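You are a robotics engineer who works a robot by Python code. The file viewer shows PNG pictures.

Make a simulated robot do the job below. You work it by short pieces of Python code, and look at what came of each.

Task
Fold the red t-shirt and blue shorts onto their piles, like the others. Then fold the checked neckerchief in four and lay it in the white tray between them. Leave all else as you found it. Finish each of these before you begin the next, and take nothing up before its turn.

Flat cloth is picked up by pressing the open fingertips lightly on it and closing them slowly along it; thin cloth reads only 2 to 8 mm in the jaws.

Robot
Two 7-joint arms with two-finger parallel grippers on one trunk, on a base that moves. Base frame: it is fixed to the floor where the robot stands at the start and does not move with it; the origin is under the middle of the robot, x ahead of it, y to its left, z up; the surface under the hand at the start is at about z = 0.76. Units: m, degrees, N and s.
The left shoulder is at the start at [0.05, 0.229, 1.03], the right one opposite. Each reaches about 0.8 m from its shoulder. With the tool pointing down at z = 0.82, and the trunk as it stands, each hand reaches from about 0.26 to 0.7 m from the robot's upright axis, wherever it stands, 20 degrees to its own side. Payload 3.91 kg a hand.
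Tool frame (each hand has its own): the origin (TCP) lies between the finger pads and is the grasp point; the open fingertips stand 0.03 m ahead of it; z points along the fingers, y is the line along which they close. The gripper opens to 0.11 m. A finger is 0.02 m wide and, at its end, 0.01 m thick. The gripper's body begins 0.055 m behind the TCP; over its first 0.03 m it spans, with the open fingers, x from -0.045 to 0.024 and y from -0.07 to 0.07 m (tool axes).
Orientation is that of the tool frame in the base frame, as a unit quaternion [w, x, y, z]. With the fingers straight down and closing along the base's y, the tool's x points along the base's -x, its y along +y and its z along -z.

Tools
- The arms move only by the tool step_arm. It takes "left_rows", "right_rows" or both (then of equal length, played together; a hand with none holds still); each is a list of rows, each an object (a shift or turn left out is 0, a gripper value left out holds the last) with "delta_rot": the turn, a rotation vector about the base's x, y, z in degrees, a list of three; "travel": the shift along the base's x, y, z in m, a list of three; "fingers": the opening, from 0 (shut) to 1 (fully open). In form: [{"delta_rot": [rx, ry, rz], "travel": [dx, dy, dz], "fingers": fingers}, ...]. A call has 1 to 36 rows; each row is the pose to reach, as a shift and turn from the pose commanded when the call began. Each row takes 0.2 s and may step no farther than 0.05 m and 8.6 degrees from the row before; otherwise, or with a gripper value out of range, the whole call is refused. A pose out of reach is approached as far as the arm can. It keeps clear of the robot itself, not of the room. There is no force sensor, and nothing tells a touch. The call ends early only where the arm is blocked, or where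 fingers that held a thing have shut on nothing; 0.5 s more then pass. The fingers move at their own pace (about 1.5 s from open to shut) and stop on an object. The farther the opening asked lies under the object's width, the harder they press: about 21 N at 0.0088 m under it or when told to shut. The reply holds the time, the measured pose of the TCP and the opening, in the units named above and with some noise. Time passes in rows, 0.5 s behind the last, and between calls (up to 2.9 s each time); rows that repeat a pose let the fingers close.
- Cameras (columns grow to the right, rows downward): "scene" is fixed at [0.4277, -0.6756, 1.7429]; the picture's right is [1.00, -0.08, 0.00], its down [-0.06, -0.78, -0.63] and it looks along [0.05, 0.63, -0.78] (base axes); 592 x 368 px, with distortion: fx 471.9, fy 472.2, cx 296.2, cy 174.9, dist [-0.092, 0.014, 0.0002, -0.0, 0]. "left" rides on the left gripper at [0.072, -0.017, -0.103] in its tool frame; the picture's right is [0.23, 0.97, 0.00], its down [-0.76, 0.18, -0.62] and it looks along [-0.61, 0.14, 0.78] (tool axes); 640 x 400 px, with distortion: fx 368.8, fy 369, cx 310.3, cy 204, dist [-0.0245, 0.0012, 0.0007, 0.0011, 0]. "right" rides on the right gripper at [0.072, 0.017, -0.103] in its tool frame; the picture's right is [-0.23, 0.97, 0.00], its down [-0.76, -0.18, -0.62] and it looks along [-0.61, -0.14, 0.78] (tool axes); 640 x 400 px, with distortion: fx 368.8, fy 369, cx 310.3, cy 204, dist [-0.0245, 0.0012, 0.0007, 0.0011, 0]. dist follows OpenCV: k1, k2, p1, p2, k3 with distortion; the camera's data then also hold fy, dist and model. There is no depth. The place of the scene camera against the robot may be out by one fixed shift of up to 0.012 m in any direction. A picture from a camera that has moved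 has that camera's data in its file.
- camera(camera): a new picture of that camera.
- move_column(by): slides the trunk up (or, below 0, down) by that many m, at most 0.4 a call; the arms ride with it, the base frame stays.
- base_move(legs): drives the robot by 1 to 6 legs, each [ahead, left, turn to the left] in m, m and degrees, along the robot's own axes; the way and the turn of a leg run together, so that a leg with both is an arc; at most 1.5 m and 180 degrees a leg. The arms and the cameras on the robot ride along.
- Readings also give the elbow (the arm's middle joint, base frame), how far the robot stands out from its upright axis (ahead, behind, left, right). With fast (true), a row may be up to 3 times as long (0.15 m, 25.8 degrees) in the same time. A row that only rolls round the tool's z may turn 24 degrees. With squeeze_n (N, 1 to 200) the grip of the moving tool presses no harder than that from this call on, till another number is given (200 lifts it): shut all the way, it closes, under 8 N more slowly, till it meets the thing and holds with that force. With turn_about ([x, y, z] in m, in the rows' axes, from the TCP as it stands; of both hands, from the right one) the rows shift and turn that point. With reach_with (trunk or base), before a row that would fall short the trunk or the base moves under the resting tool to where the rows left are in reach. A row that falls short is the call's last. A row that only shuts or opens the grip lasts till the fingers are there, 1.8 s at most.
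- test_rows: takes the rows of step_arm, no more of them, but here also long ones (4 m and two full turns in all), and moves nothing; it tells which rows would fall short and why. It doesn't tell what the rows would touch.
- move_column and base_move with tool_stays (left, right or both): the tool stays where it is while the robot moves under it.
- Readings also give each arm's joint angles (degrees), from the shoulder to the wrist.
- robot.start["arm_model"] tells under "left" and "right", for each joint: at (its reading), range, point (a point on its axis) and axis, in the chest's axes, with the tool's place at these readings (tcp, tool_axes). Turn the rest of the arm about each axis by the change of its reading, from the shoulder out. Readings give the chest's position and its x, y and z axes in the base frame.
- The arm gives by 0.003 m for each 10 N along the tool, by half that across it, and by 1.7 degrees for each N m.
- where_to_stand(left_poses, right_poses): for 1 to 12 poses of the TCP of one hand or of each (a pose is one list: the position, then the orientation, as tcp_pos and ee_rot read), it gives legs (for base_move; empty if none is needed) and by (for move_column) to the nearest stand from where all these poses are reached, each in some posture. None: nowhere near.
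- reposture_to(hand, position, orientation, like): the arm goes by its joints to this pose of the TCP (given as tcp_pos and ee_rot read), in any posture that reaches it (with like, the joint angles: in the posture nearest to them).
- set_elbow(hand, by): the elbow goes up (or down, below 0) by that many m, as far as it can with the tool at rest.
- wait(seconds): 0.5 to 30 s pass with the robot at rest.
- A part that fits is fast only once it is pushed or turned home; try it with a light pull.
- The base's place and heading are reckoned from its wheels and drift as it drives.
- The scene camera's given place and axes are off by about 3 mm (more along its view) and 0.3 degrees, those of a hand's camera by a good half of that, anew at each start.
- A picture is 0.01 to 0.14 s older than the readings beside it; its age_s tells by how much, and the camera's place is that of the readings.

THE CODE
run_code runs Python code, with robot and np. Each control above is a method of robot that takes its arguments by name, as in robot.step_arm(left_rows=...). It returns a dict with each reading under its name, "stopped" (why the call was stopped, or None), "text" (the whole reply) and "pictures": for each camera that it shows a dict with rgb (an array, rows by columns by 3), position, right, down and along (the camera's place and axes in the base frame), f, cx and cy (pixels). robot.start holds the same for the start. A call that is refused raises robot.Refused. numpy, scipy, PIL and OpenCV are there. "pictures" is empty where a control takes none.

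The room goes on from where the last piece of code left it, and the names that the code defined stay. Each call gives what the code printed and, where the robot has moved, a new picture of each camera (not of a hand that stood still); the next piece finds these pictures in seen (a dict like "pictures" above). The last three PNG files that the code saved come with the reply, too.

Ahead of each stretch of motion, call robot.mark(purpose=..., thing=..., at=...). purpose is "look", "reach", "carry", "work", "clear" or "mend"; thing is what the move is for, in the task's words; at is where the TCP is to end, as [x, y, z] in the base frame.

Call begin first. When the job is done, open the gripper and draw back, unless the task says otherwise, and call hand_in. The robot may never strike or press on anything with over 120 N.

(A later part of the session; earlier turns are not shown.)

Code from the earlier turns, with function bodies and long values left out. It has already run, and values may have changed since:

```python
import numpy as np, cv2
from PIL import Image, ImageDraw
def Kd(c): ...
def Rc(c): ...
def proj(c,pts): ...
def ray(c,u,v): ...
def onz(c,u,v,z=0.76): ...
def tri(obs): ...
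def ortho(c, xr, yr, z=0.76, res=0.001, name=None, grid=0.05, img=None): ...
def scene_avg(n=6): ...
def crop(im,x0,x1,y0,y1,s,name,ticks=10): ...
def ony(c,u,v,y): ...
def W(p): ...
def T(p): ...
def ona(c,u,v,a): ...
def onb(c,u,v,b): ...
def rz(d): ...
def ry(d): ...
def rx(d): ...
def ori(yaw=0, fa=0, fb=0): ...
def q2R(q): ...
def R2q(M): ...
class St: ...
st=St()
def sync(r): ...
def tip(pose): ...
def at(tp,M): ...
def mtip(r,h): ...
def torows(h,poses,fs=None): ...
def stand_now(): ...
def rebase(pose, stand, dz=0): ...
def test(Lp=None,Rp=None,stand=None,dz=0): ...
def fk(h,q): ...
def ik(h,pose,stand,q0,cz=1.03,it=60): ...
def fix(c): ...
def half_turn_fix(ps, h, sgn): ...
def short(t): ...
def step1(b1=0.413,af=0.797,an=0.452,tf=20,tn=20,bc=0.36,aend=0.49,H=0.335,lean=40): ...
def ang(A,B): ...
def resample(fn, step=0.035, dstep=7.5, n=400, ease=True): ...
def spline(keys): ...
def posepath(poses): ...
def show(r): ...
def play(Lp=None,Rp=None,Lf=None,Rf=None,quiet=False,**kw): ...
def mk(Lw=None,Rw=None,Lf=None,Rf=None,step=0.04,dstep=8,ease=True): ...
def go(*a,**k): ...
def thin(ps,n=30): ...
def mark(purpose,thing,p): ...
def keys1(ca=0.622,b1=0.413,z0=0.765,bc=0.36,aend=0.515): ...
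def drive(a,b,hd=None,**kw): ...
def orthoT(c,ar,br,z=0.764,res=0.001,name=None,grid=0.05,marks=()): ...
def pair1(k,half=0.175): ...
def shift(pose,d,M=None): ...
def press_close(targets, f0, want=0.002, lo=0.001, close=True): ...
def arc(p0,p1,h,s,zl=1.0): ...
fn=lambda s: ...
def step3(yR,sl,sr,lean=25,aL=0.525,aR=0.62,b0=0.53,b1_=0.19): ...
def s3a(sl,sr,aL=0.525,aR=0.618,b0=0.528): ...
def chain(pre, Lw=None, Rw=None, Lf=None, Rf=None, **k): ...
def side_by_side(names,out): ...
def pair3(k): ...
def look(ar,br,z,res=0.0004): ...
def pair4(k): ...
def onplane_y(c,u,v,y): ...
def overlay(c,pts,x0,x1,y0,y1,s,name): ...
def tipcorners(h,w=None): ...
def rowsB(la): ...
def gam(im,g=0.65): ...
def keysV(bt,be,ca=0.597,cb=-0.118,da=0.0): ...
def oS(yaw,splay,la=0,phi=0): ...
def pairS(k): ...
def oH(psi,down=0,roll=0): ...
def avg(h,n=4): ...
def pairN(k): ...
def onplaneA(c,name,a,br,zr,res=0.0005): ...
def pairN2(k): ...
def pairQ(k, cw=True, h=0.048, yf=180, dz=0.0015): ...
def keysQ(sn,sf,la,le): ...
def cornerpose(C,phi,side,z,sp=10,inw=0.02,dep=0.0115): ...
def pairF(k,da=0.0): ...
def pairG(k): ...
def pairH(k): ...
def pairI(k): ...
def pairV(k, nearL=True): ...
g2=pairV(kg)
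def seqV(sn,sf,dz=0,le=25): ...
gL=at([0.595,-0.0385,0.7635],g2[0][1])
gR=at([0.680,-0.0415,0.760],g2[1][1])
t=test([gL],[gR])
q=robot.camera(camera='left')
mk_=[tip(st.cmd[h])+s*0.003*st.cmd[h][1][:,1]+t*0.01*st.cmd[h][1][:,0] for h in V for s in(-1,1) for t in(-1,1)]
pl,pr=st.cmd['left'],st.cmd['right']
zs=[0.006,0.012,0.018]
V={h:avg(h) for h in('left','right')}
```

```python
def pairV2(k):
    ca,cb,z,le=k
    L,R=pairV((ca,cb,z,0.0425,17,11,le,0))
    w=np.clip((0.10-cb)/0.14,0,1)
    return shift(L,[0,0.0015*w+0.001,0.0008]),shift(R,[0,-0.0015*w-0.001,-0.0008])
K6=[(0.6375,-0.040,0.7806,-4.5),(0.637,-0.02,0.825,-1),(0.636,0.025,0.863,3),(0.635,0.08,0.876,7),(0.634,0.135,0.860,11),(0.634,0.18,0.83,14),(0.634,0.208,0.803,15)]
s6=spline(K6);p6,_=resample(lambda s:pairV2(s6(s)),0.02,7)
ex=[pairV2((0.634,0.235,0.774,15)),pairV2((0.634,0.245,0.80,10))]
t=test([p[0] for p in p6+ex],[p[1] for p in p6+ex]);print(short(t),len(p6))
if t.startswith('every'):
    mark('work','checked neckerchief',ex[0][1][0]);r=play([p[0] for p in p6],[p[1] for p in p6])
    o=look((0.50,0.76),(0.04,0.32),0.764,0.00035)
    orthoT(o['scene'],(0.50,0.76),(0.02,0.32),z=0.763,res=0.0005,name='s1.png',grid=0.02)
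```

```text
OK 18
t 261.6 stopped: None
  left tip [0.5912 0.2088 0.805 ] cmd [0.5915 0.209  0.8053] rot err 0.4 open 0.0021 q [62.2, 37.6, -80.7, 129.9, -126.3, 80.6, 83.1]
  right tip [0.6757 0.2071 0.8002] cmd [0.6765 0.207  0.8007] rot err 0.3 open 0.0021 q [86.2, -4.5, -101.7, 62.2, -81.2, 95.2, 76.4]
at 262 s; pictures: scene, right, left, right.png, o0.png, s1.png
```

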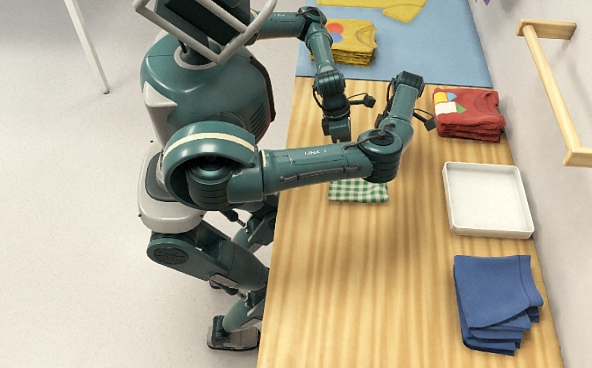

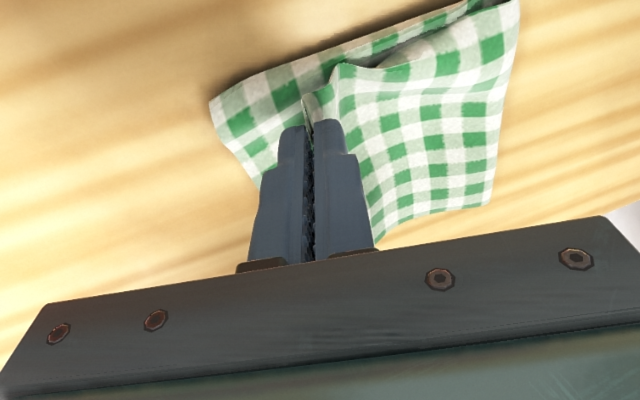

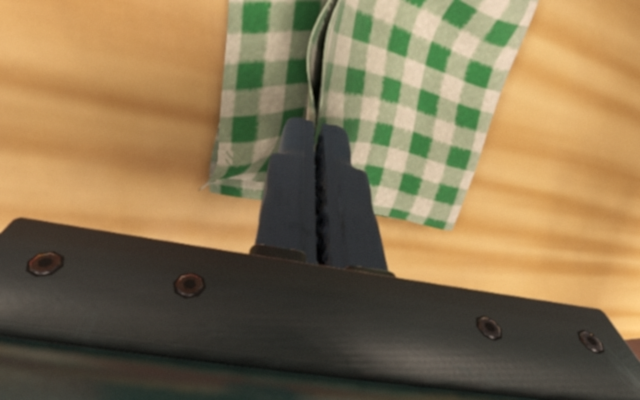

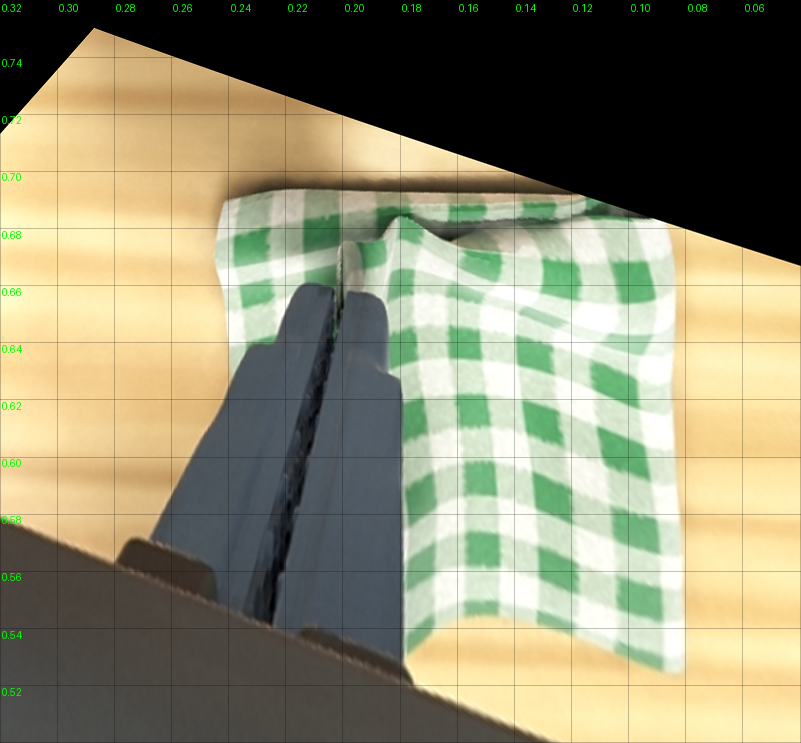

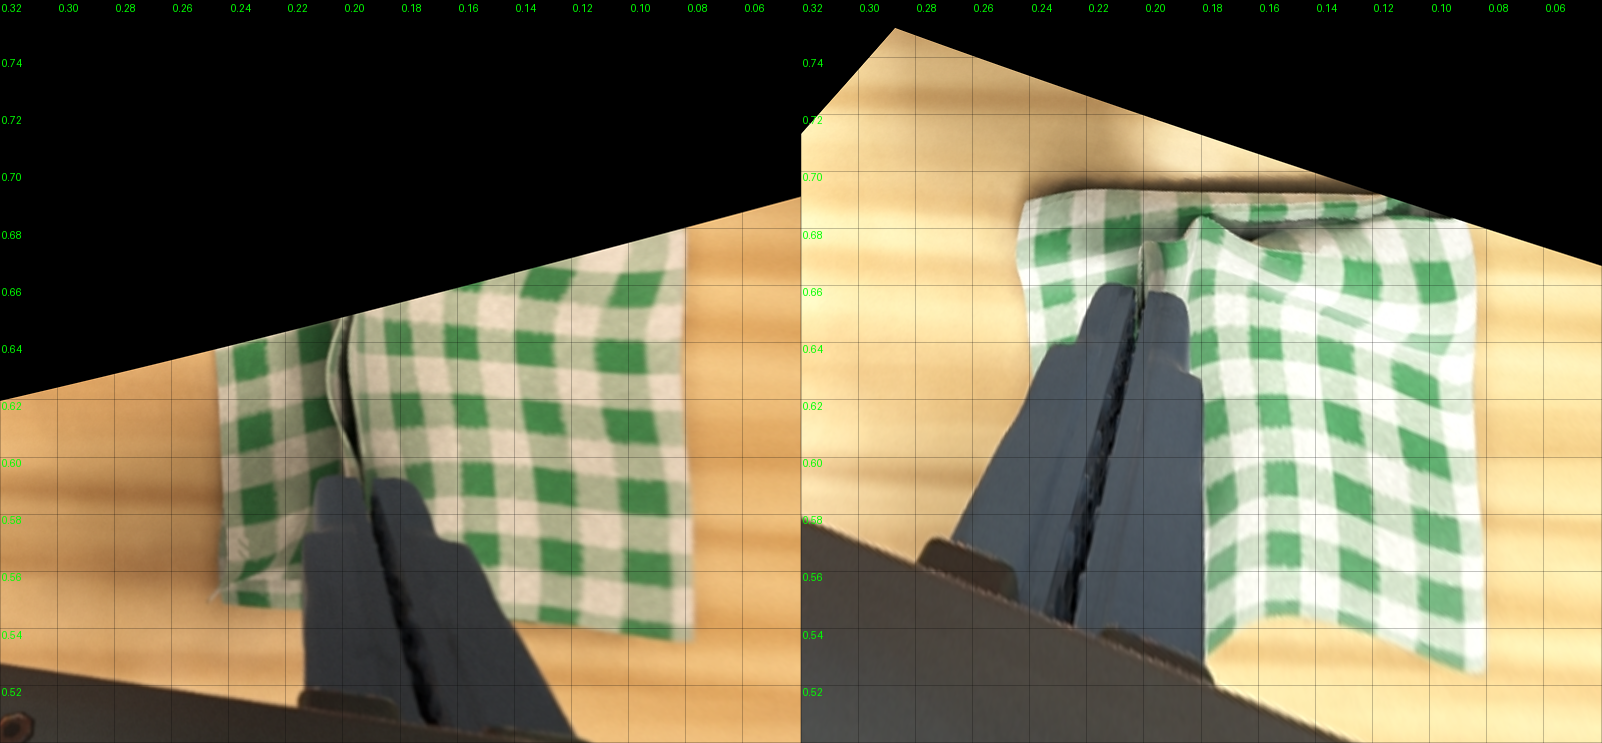

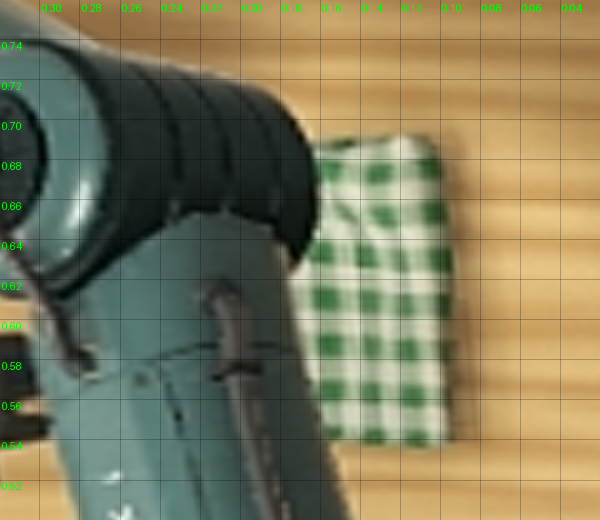

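```python
K7=[(0.634,0.208,0.803,15),(0.634,0.225,0.786,15),(0.634,0.2355,0.7735,15)]
s7=spline(K7);p7,_=resample(lambda s:pairV2(s7(s)),0.013,7)
r=play([p[0] for p in p7],[p[1] for p in p7])
o=look((0.50,0.76),(0.04,0.32),0.766,0.00035)
orthoT(o['scene'],(0.50,0.76),(0.02,0.32),z=0.763,res=0.0005,name='s1.png',grid=0.02);
```

```text
t 263.0 stopped: None
  left tip [0.5919 0.2364 0.7757] cmd [0.5915 0.2365 0.7758] rot err 0.4 open 0.0023 q [58.6, 43.4, -82.2, 129.1, -129.3, 75.0, 78.6]
  right tip [0.6761 0.2346 0.7708] cmd [0.6765 0.2345 0.7712] rot err 0.3 open 0.0021 q [82.5, -11.6, -103.3, 51.3, -82.7, 93.7, 72.9]
at 263 s; pictures: scene, right, left, right.png, o0.png, s1.png
```

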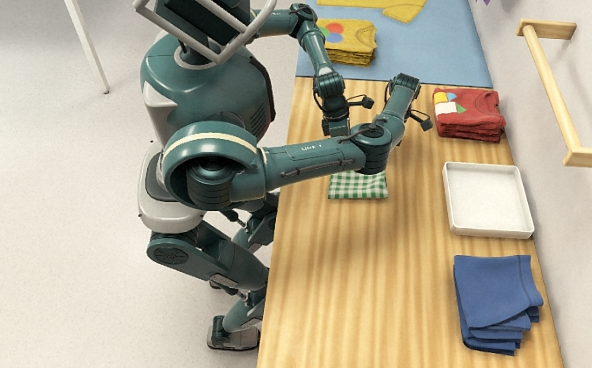

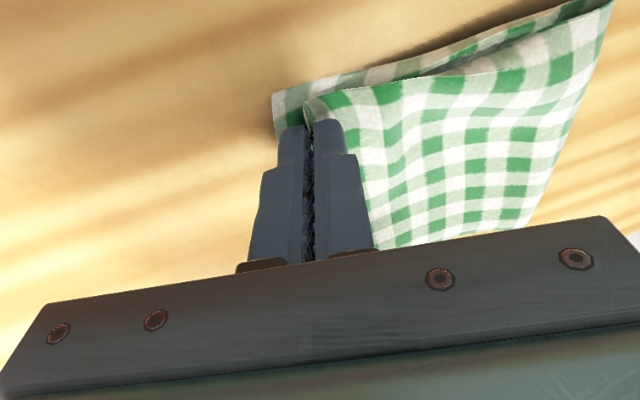

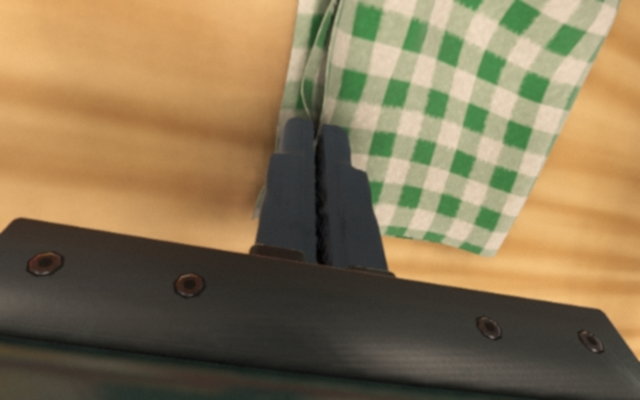

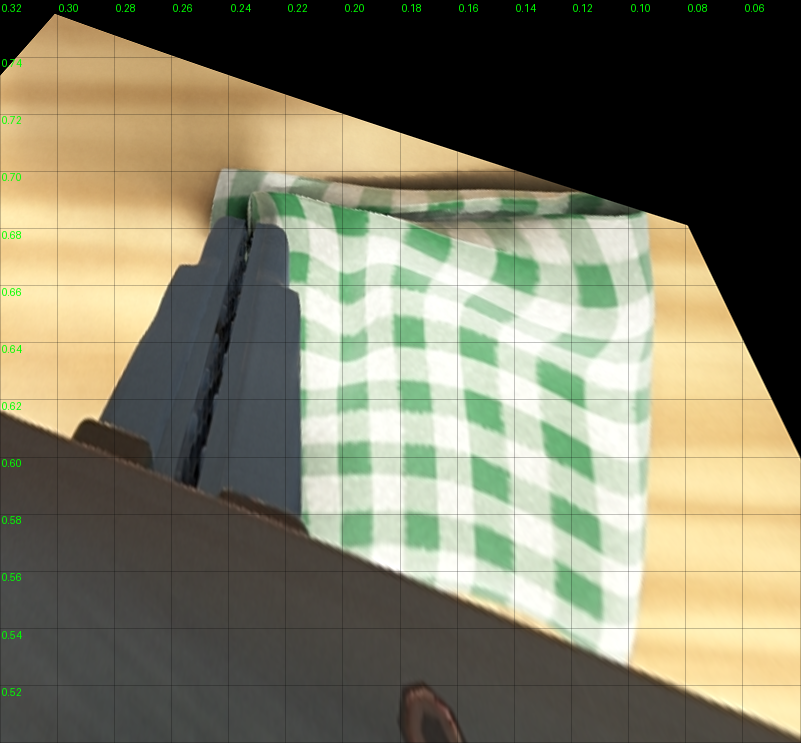

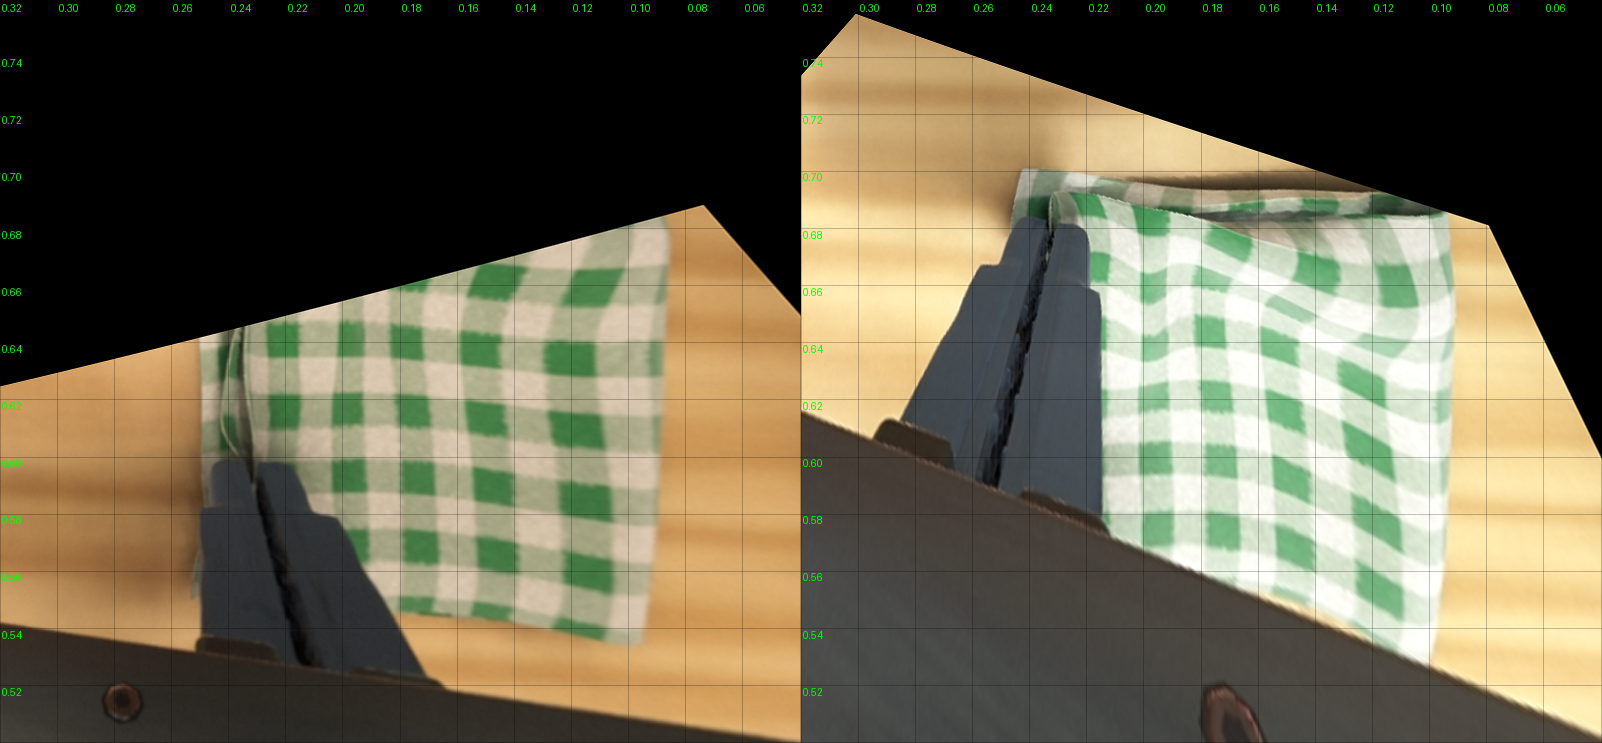

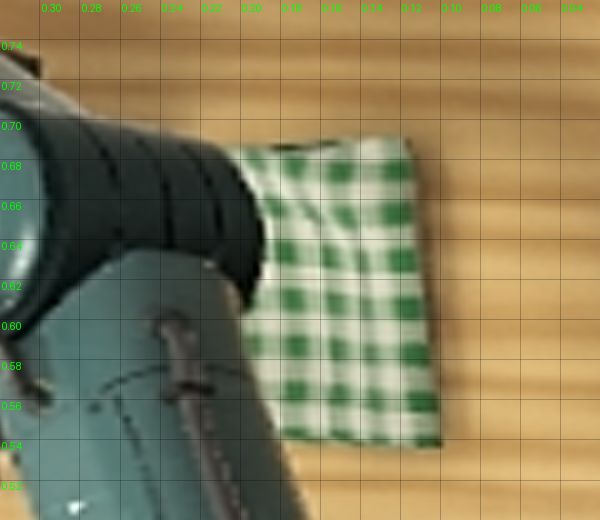

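```python
rel=[(0.634,0.2355,0.774,15),(0.634,0.237,0.777,15),(0.634,0.24,0.785,14),(0.634,0.24,0.80,12)]
fs=[0.13,0.19,0.22,0.25]
pre=dict(Lp=[pairV2(k)[0] for k in rel],Rp=[pairV2(k)[1] for k in rel],Lf=fs,Rf=fs)
h1=pairV((0.628,0.20,0.825,0.044,17,11,7,0));hov=pairV((0.621,0.113,0.818,0.045,16,10,-3,0))
m=chain(pre,[h1[0],hov[0]],[h1[1],hov[1]],0.38,0.38,step=0.03)
t=test(m['Lp'],m['Rp']);print(short(t),len(m['Lp']))
if t.startswith('every'):
    mark('reach','checked neckerchief',hov[1][0]);r=play(**m)
    o=look((0.50,0.76),(0.04,0.32),0.766,0.00035)
    orthoT(o['scene'],(0.50,0.76),(0.02,0.32),z=0.763,res=0.0005,name='s1.png',grid=0.02)
```

```text
OK 10
t 265.8 stopped: None
  left tip [0.5761 0.1131 0.8189] cmd [0.576  0.113  0.8195] rot err 0.2 open 0.0423 q [76.9, 4.9, -92.1, 114.9, -118.2, 98.5, 100.0]
  right tip [0.6661 0.1136 0.816 ] cmd [0.666  0.113  0.8165] rot err 0.2 open 0.0421 q [86.6, 27.1, -96.5, 96.9, -83.6, 81.6, 77.0]
at 266 s; pictures: scene, right, left, right.png, o0.png, s1.png
```

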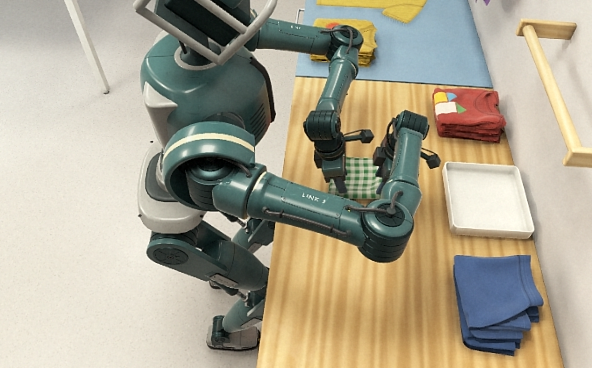

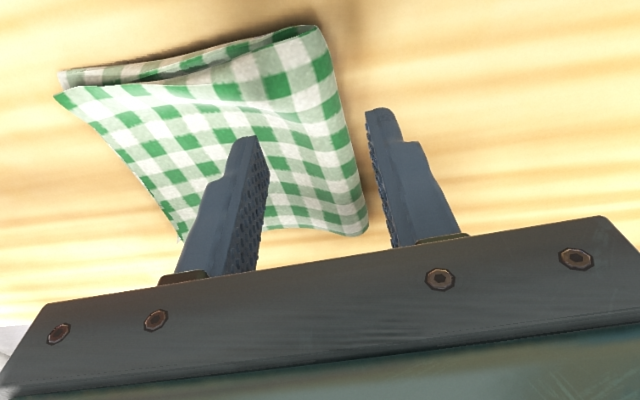

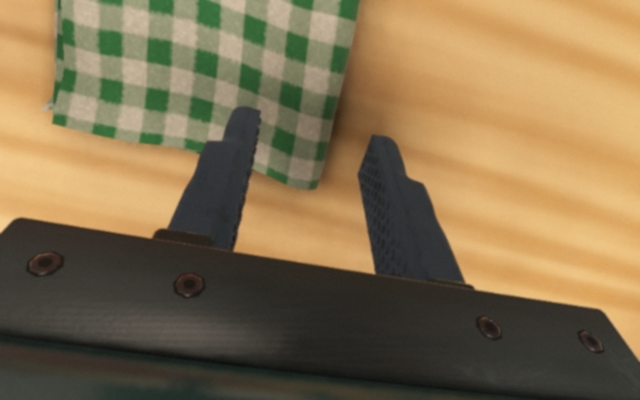

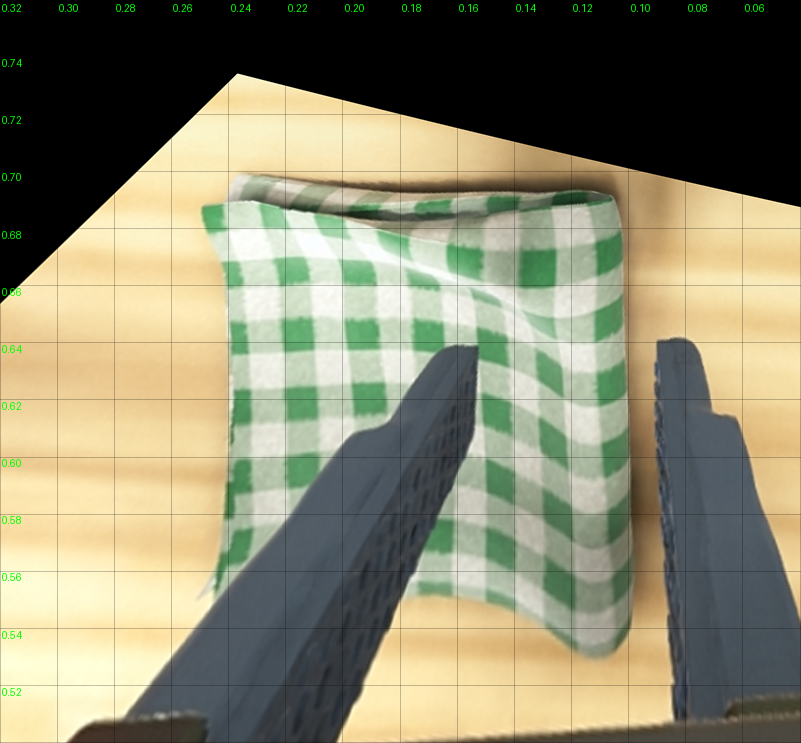

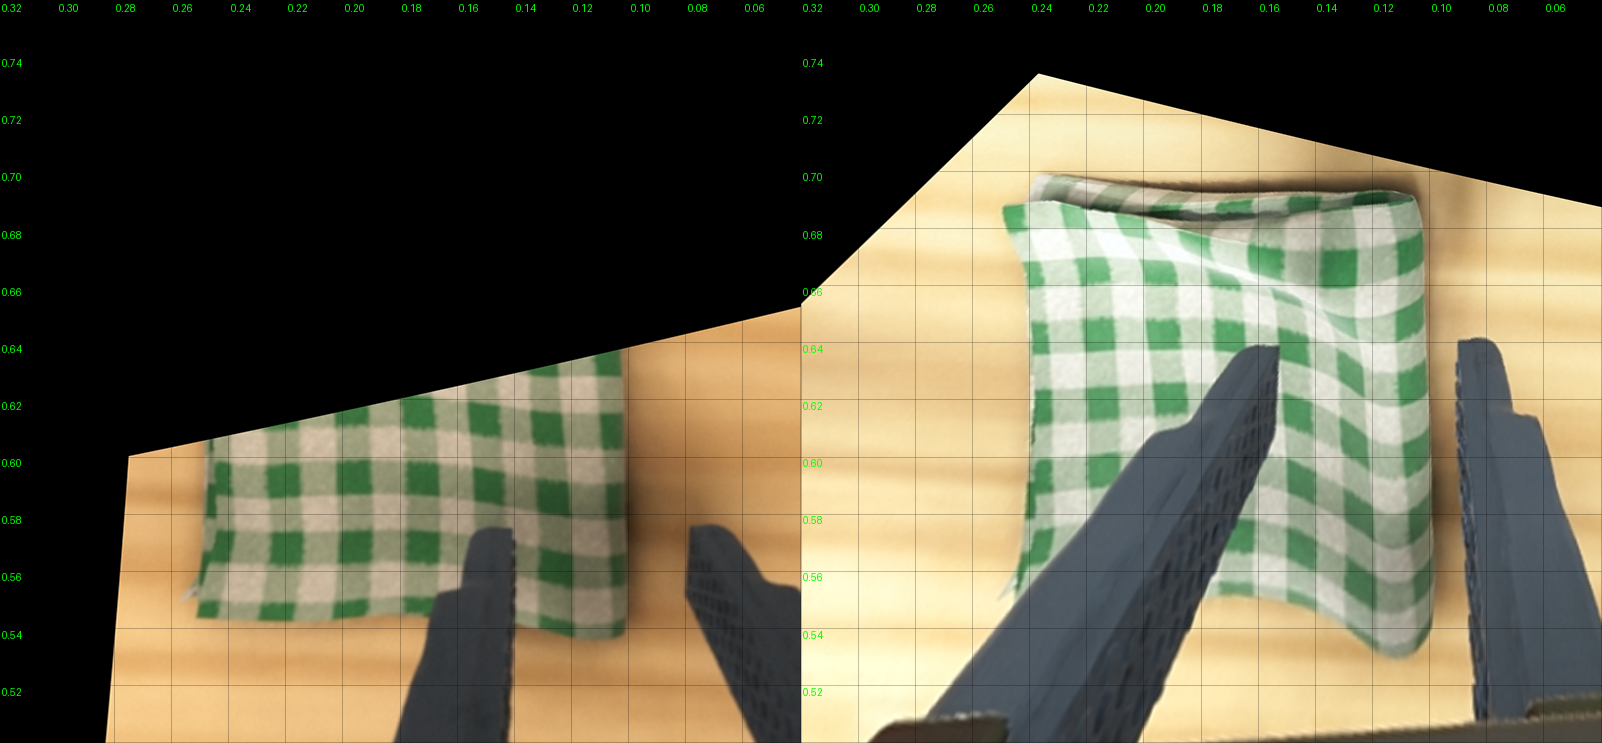

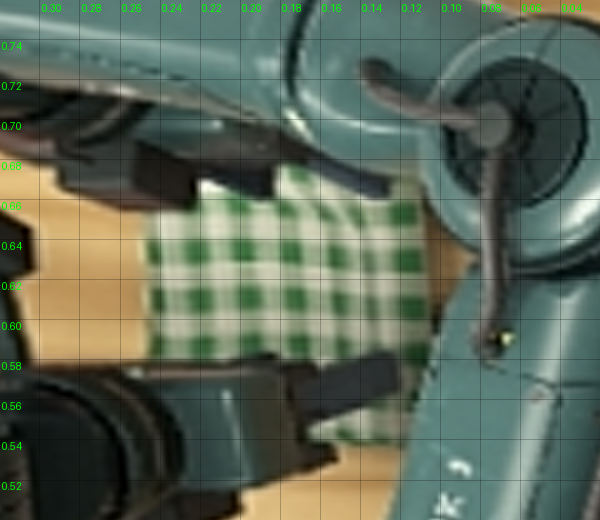

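```python
gq=pairV((0.620,0.1105,0.763,0.045,16,10,-2,0))
gL=at([0.577,0.1105,0.7645],gq[0][1]);gR=at([0.665,0.1115,0.761],gq[1][1])
t=test([gL],[gR]);print(short(t))
if t.startswith('every'):
    mark('reach','checked neckerchief',gR[0])
    r=press_close({'left':gL,'right':gR},0.32,want=0.0015)
    V={h:avg(h) for h in('left','right')}
    crop(V['left']['rgb'],200,420,20,220,4,'/tmp/a.png');crop(V['right']['rgb'],200,420,20,220,4,'/tmp/b.png');side_by_side(['/tmp/a.png','/tmp/b.png'],'c0.png')
```

```text
OK
t 267.0 stopped: None
  left tip [0.5767 0.1107 0.7665] cmd [0.577  0.1105 0.7645] rot err 0.6 open 0.0357 q [72.1, 5.1, -98.1, 111.8, -125.5, 93.2, 99.8]
  right tip [0.6646 0.1117 0.7618] cmd [0.665  0.1115 0.761 ] rot err 0.3 open 0.0352 q [81.5, 25.7, -99.7, 94.0, -88.5, 77.4, 76.0]
t 267.4 stopped: None
  left tip [0.5766 0.1107 0.7665] cmd [0.577  0.1105 0.7645] rot err 0.6 open 0.0357 q [72.1, 5.1, -98.1, 111.8, -125.4, 93.2, 99.7]
  right tip [0.6644 0.1121 0.7613] cmd [0.665  0.1115 0.758 ] rot err 0.5 open 0.035 q [81.4, 25.7, -99.7, 94.1, -88.6, 77.2, 76.0]
t 273.3 stopped: None
  left tip [0.5775 0.11   0.7669] cmd [0.577  0.1105 0.765 ] rot err 0.2 open 0.003 q [72.1, 5.3, -98.0, 112.0, -125.7, 92.8, 99.6]
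  right tip [0.6635 0.1131 0.7634] cmd [0.665  0.1115 0.7598] rot err 0.2 open 0.0062 q [81.5, 25.5, -99.5, 94.0, -88.1, 77.7, 75.8]
at 273 s; pictures: scene, right, left, a.png, b.png, c0.png
```

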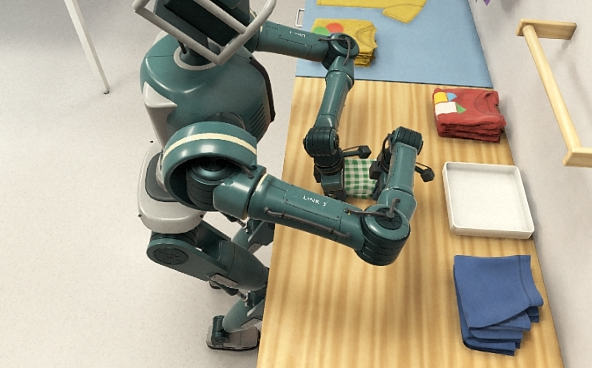

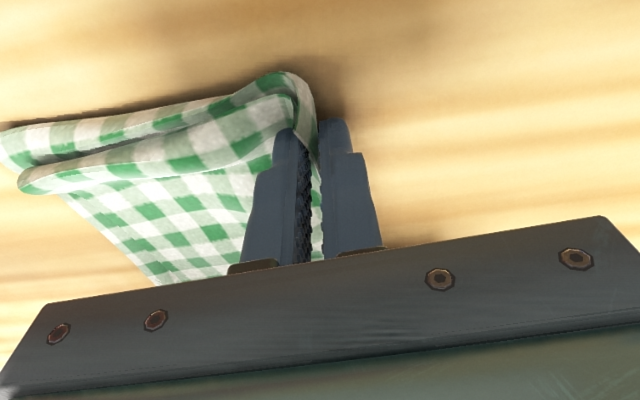

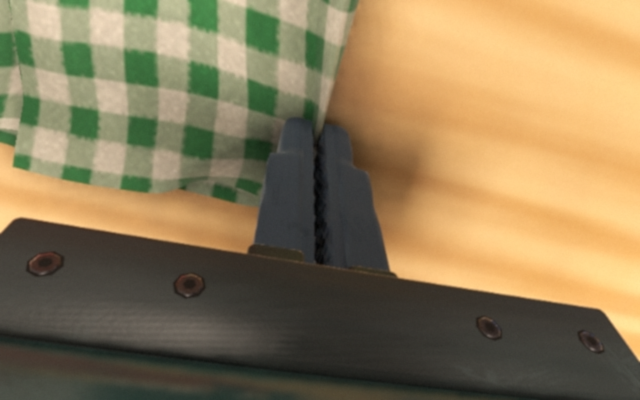

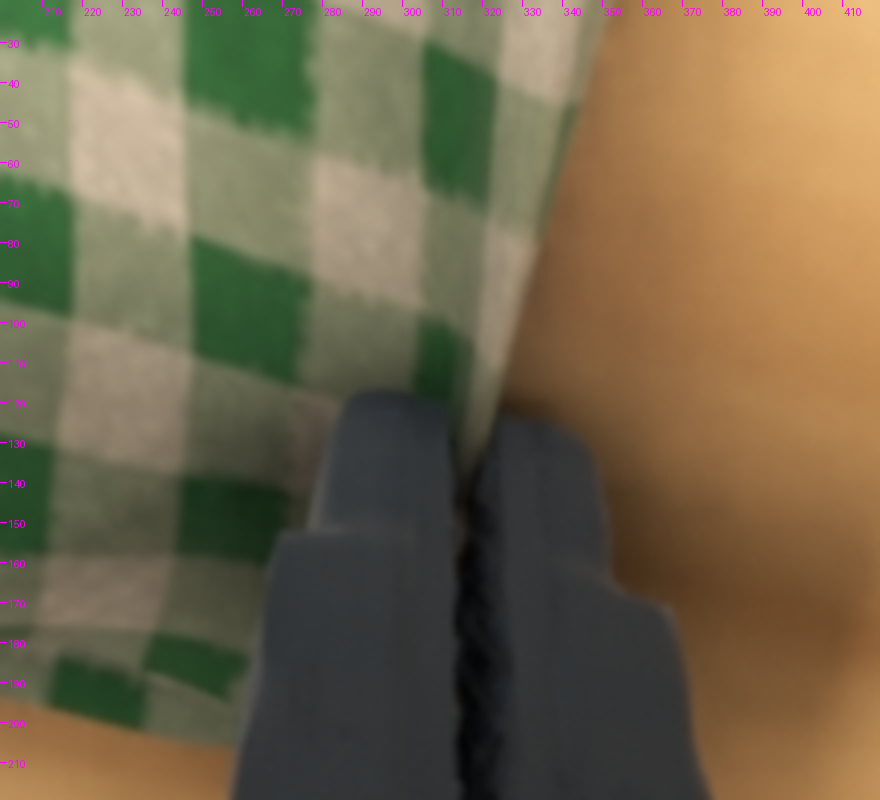

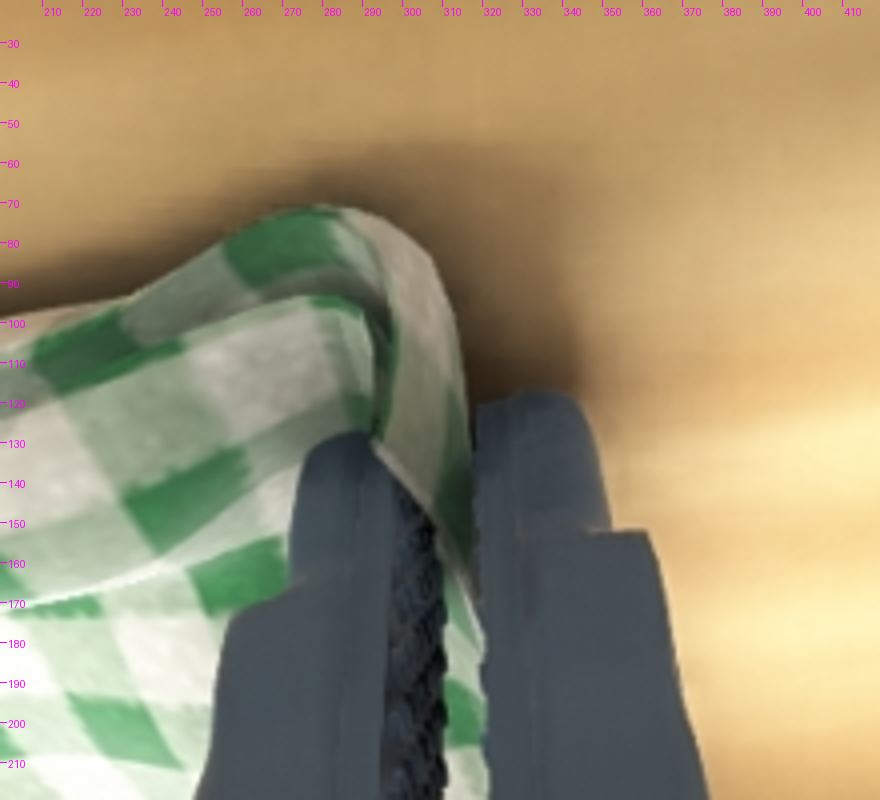

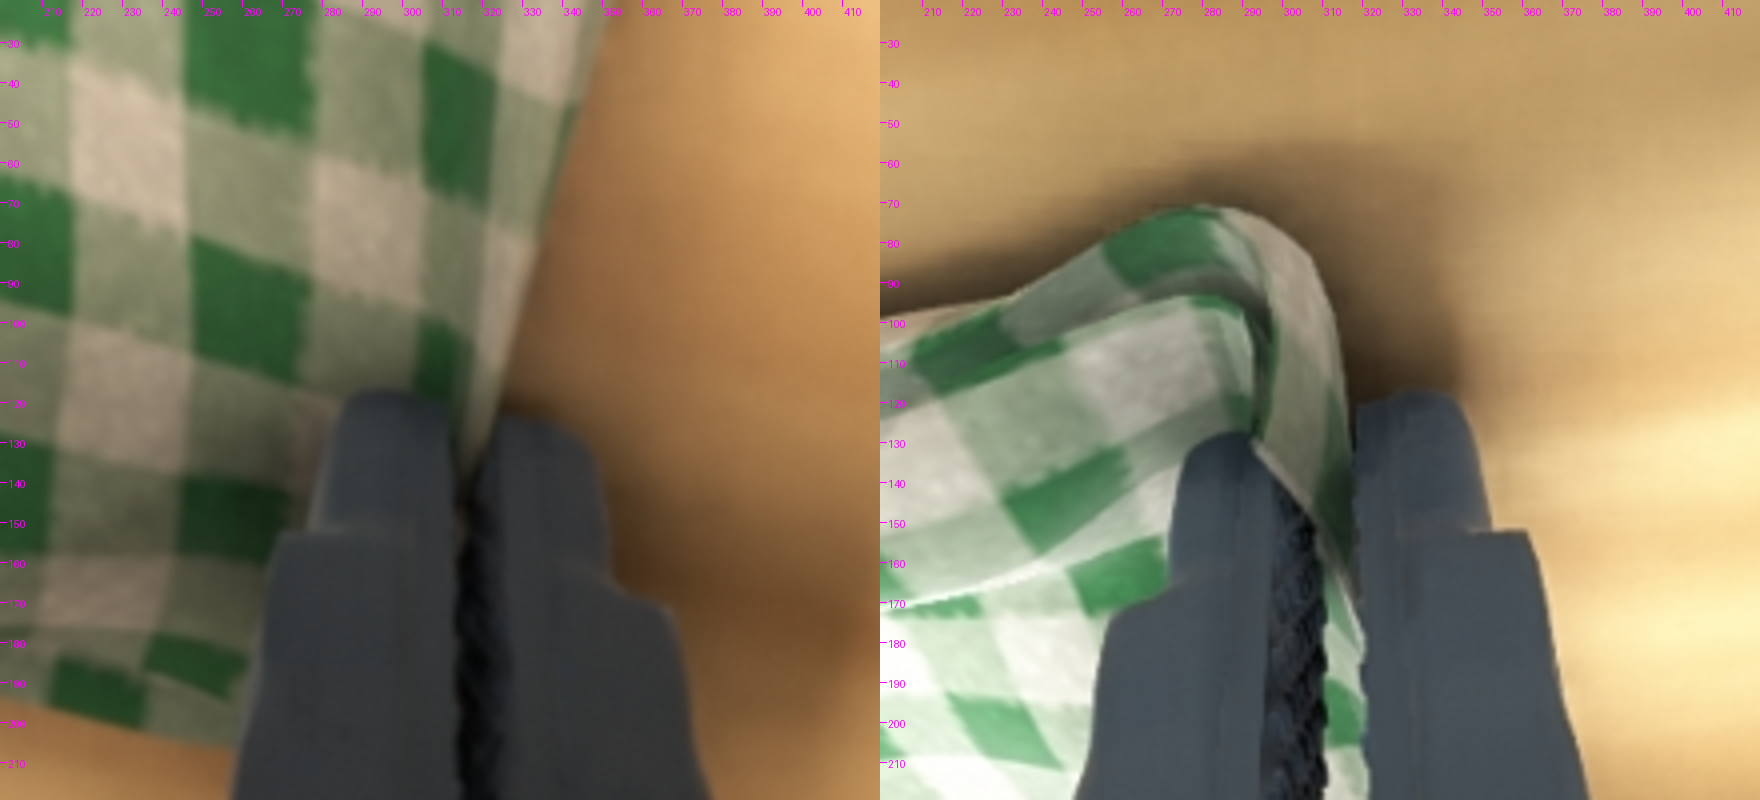

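```python
pq=lambda k:pairQ(k,h=0.0437,dz=0.0018)
K8=[(0.621,0.111,-0.5,0.7625,16,10,2),(0.621,0.118,0,0.81,16,10,2),(0.627,0.13,8,0.875,16,10,2),(0.665,0.13,35,0.925,16,10,5),(0.73,0.125,68,0.945,16,10,12),(0.80,0.122,90,0.945,16,10,20)]
s8=spline(K8);p8,_=resample(lambda s:pq(s8(s)),0.024,6.5)
ex=[pq(k) for k in [(0.9,0.122,90,0.94,16,10,28),(0.98,0.122,90,0.91,16,10,32),(0.94,0.122,90,0.85,16,10,30),(0.90,0.122,90,0.778,16,10,30)]]
t=test([p[0] for p in p8+ex],[p[1] for p in p8+ex]);print(short(t),len(p8))
if t.startswith('every'):
    mark('carry','checked neckerchief',ex[-1][1][0]);r=play([p[0] for p in p8],[p[1] for p in p8])
    S=fix(scene_avg(4));crop(S['rgb'],360,560,90,270,5,'c0.png')
```

```text
left hand would fall short: row 21 (row 21: the arm is stretched; short by 0.011 m and 1.0 degrees 19
at 273 s; pictures: scene
```

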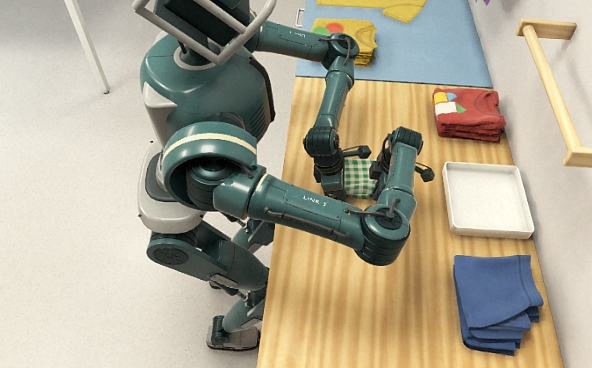

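```python
t=test([p[0] for p in p8],[p[1] for p in p8]);print(short(t),len(p8))
if t.startswith('every'):
    mark('carry','checked neckerchief',ex[-1][1][0]);r=play([p[0] for p in p8],[p[1] for p in p8])
    S=fix(scene_avg(4));crop(S['rgb'],360,560,90,270,5,'c0.png')
```

```text
OK 19
t 277.5 stopped: None
  left tip [0.8005 0.1662 0.946 ] cmd [0.8    0.1657 0.9468] rot err 0.3 open 0.0028 q [88.1, 16.5, -77.7, 82.0, -101.0, 77.0, -36.2]
  right tip [0.8003 0.0785 0.9433] cmd [0.8    0.0783 0.9432] rot err 0.3 open 0.0035 q [100.5, 36.6, -94.1, 98.5, -97.0, 74.8, 160.3]
at 278 s; pictures: scene, right, left, c0.png
```

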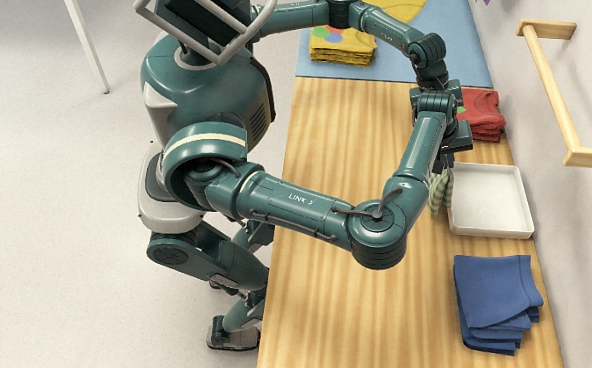

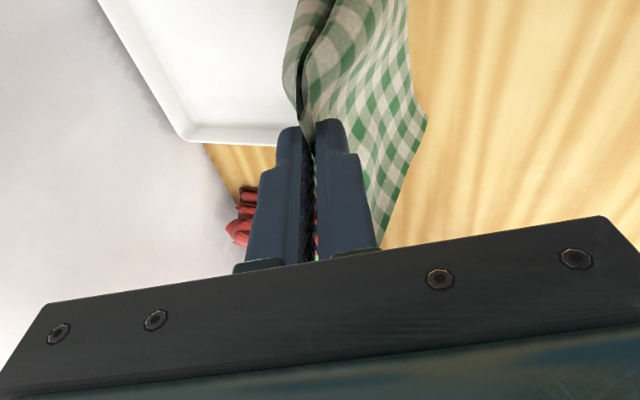

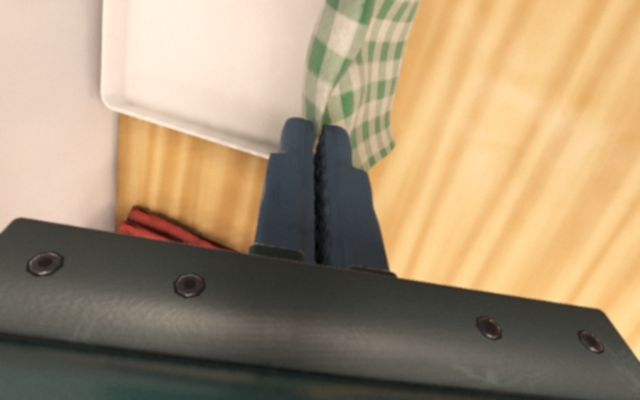

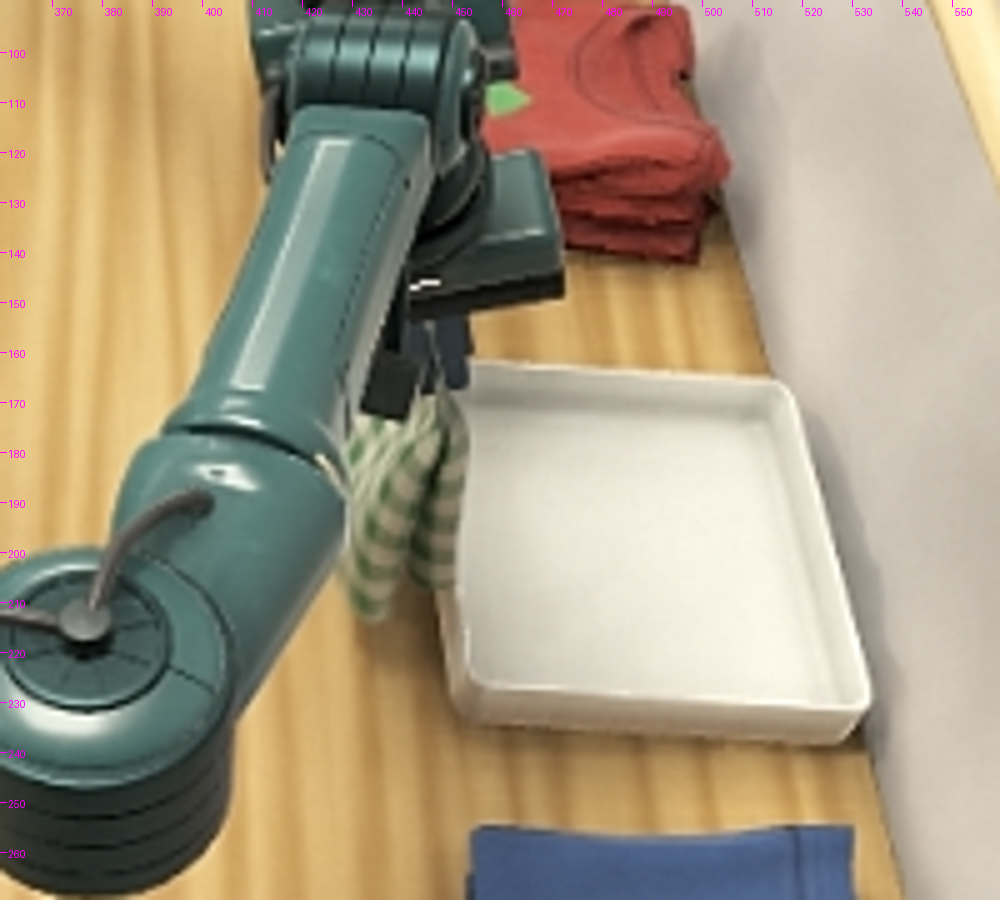

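```python
S=fix(scene_avg(6));V={h:avg(h) for h in('left','right')}
crop(S['rgb'],410,480,145,225,12,'c0.png',ticks=5)
Image.fromarray(np.concatenate([V['left']['rgb'],V['right']['rgb']],1)).save('c1.png')
for n,(u,v) in {'near half end':(433,213),'far half end':(446,207.5),'grip':(445,168)}.items():
    for b in (0.045,0.06): print(n,b,np.round(onb(S,u,v,b),4))
p,e=tri([(V['left'],395,147),(V['right'],427,120)]);print('corner',T(p).round(4),e)
for n,(u,v) in {'rim near right':(452,226),'rim far right':(533,231),'rim far left':(517,165.5),'rim near left':(445,162)}.items(): print(n,T(onz(S,u,v,0.80)).round(4))
for n,h,(u,v) in [('rim far left','left',(102,105)),('rim far left','right',(183,141))]: print(n,h,T(onz(V[h],u,v,0.80)).round(4))
p,e=tri([(V['left'],103,106),(V['right'],184,141)]);print('rim corner',T(p).round(4),e)
```

```text
near half end 0.045 [0.7921 0.045  0.8057]
near half end 0.06 [0.7983 0.06   0.7846]
far half end 0.045 [0.8173 0.045  0.8317]
far half end 0.06 [0.824  0.06   0.8111]
grip 0.045 [0.7799 0.045  0.9742]
grip 0.06 [0.7859 0.06   0.9569]
corner [0.7697 0.1873 0.7882] [0.0006098317840239715, 0.0006098317840240738]
rim near right [0.8362 0.0148 0.8   ]
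rim far right [1.0329 0.0151 0.8   ]
rim far left [1.0366 0.2214 0.8   ]
rim near left [0.8421 0.2169 0.8   ]
rim far left left [1.0439 0.2205 0.8   ]
rim far left right [1.0312 0.2084 0.8   ]
rim corner [1.0574 0.2273 0.7801] [0.003202992655291802, 0.003202992655291501]
at 279 s; pictures: c0.png, c1.png
```

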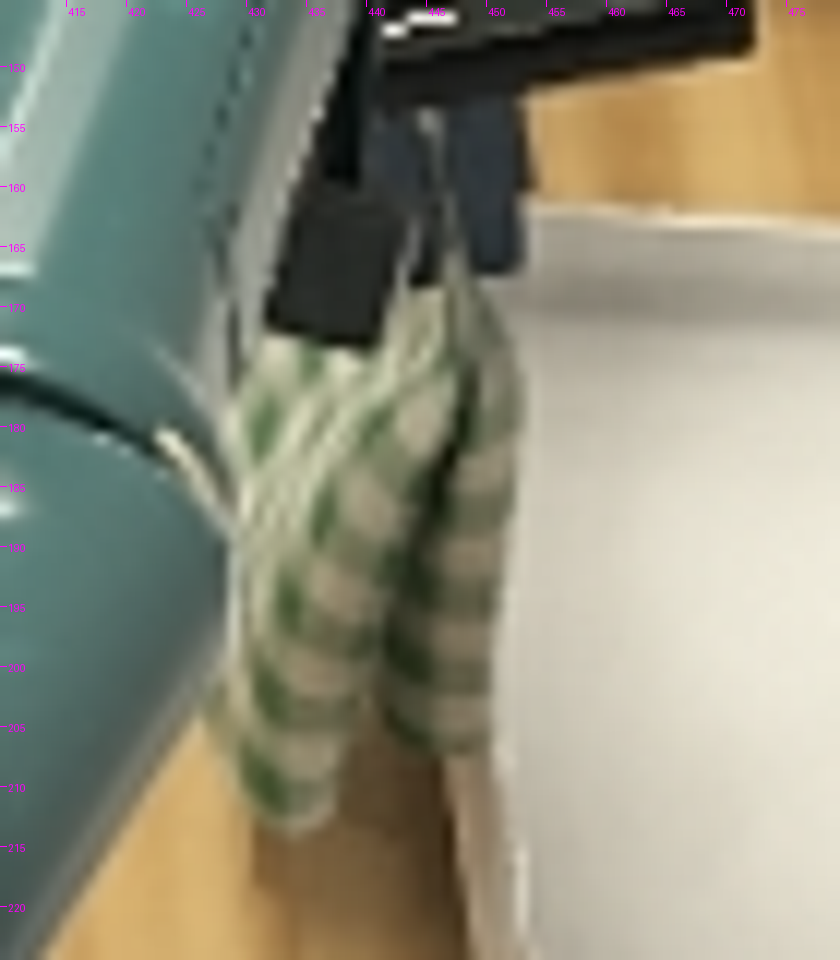

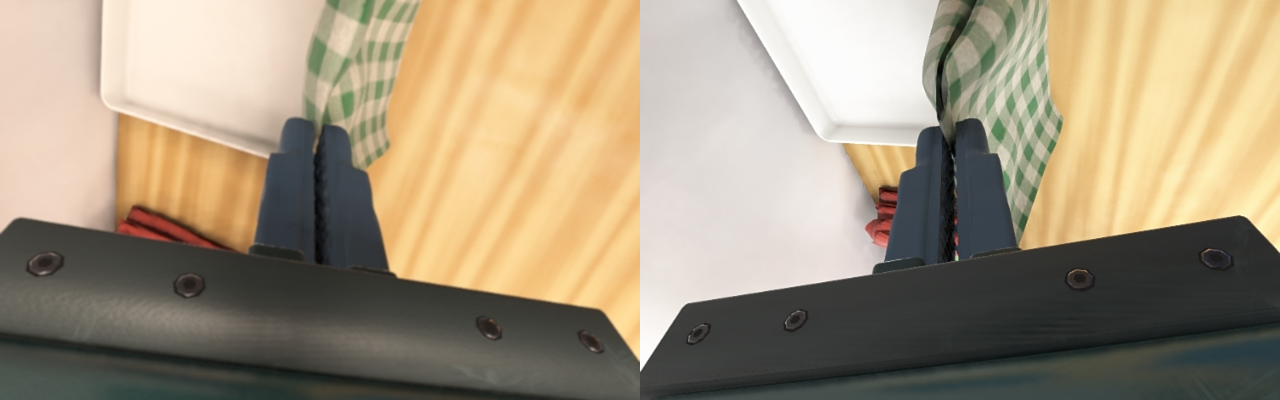

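```python
K9=[(0.80,0.122,90,0.945,16,10,20),(0.825,0.121,90,0.968,16,10,26),(0.875,0.120,90,0.972,16,10,34),(0.93,0.119,90,0.962,16,10,41),(0.97,0.119,90,0.945,16,10,45),(0.985,0.119,90,0.928,16,10,46)]
s9=spline(K9);p9,_=resample(lambda s:pq(s9(s)),0.018,6)
ex=[pq(k) for k in [(1.005,0.119,90,0.905,16,10,46),(0.96,0.119,90,0.87,16,10,38),(0.92,0.119,90,0.83,16,10,30),(0.885,0.119,90,0.778,16,10,20)]]
t=test([p[0] for p in p9+ex],[p[1] for p in p9+ex]);print(short(t),len(p9))
def railgap(pose):
    p,M=pose;pts=[p+M@np.array([x,y,z]) for x in(-0.045,0.024) for y in(-0.07,0.07) for z in(-0.055,-0.09,-0.13)]+[p+M@np.array([0.072,0,-0.103])]
    return min(np.hypot(q[0]-0.945,q[2]-1.17) for q in pts),max(q[0] for q in pts)
print(np.round([railgap(p[0]) for p in p9+ex[:1]],3).T)
if t.startswith('every'):
    r=play([p[0] for p in p9],[p[1] for p in p9])
    S=fix(scene_avg(4));crop(S['rgb'],430,560,110,250,7,'c0.png')
```

```text
OK 13
[[0.14  0.131 0.12  0.11  0.1   0.092 0.085 0.079 0.075 0.071 0.071 0.077
  0.083 0.102]
 [0.844 0.852 0.864 0.877 0.891 0.904 0.917 0.93  0.944 0.957 0.969 0.98
  0.984 1.004]]
t 282.0 stopped: None
  left tip [0.9851 0.1632 0.9289] cmd [0.985  0.1627 0.9298] rot err 0.3 open 0.0028 q [84.2, -1.4, -79.2, 39.9, -113.3, 45.4, -60.3]
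  right tip [0.9847 0.0752 0.9252] cmd [0.985  0.0753 0.9262] rot err 0.1 open 0.0035 q [92.7, 26.6, -98.4, 69.9, -120.7, 49.7, 151.8]
at 282 s; pictures: scene, right, left, c0.png
```

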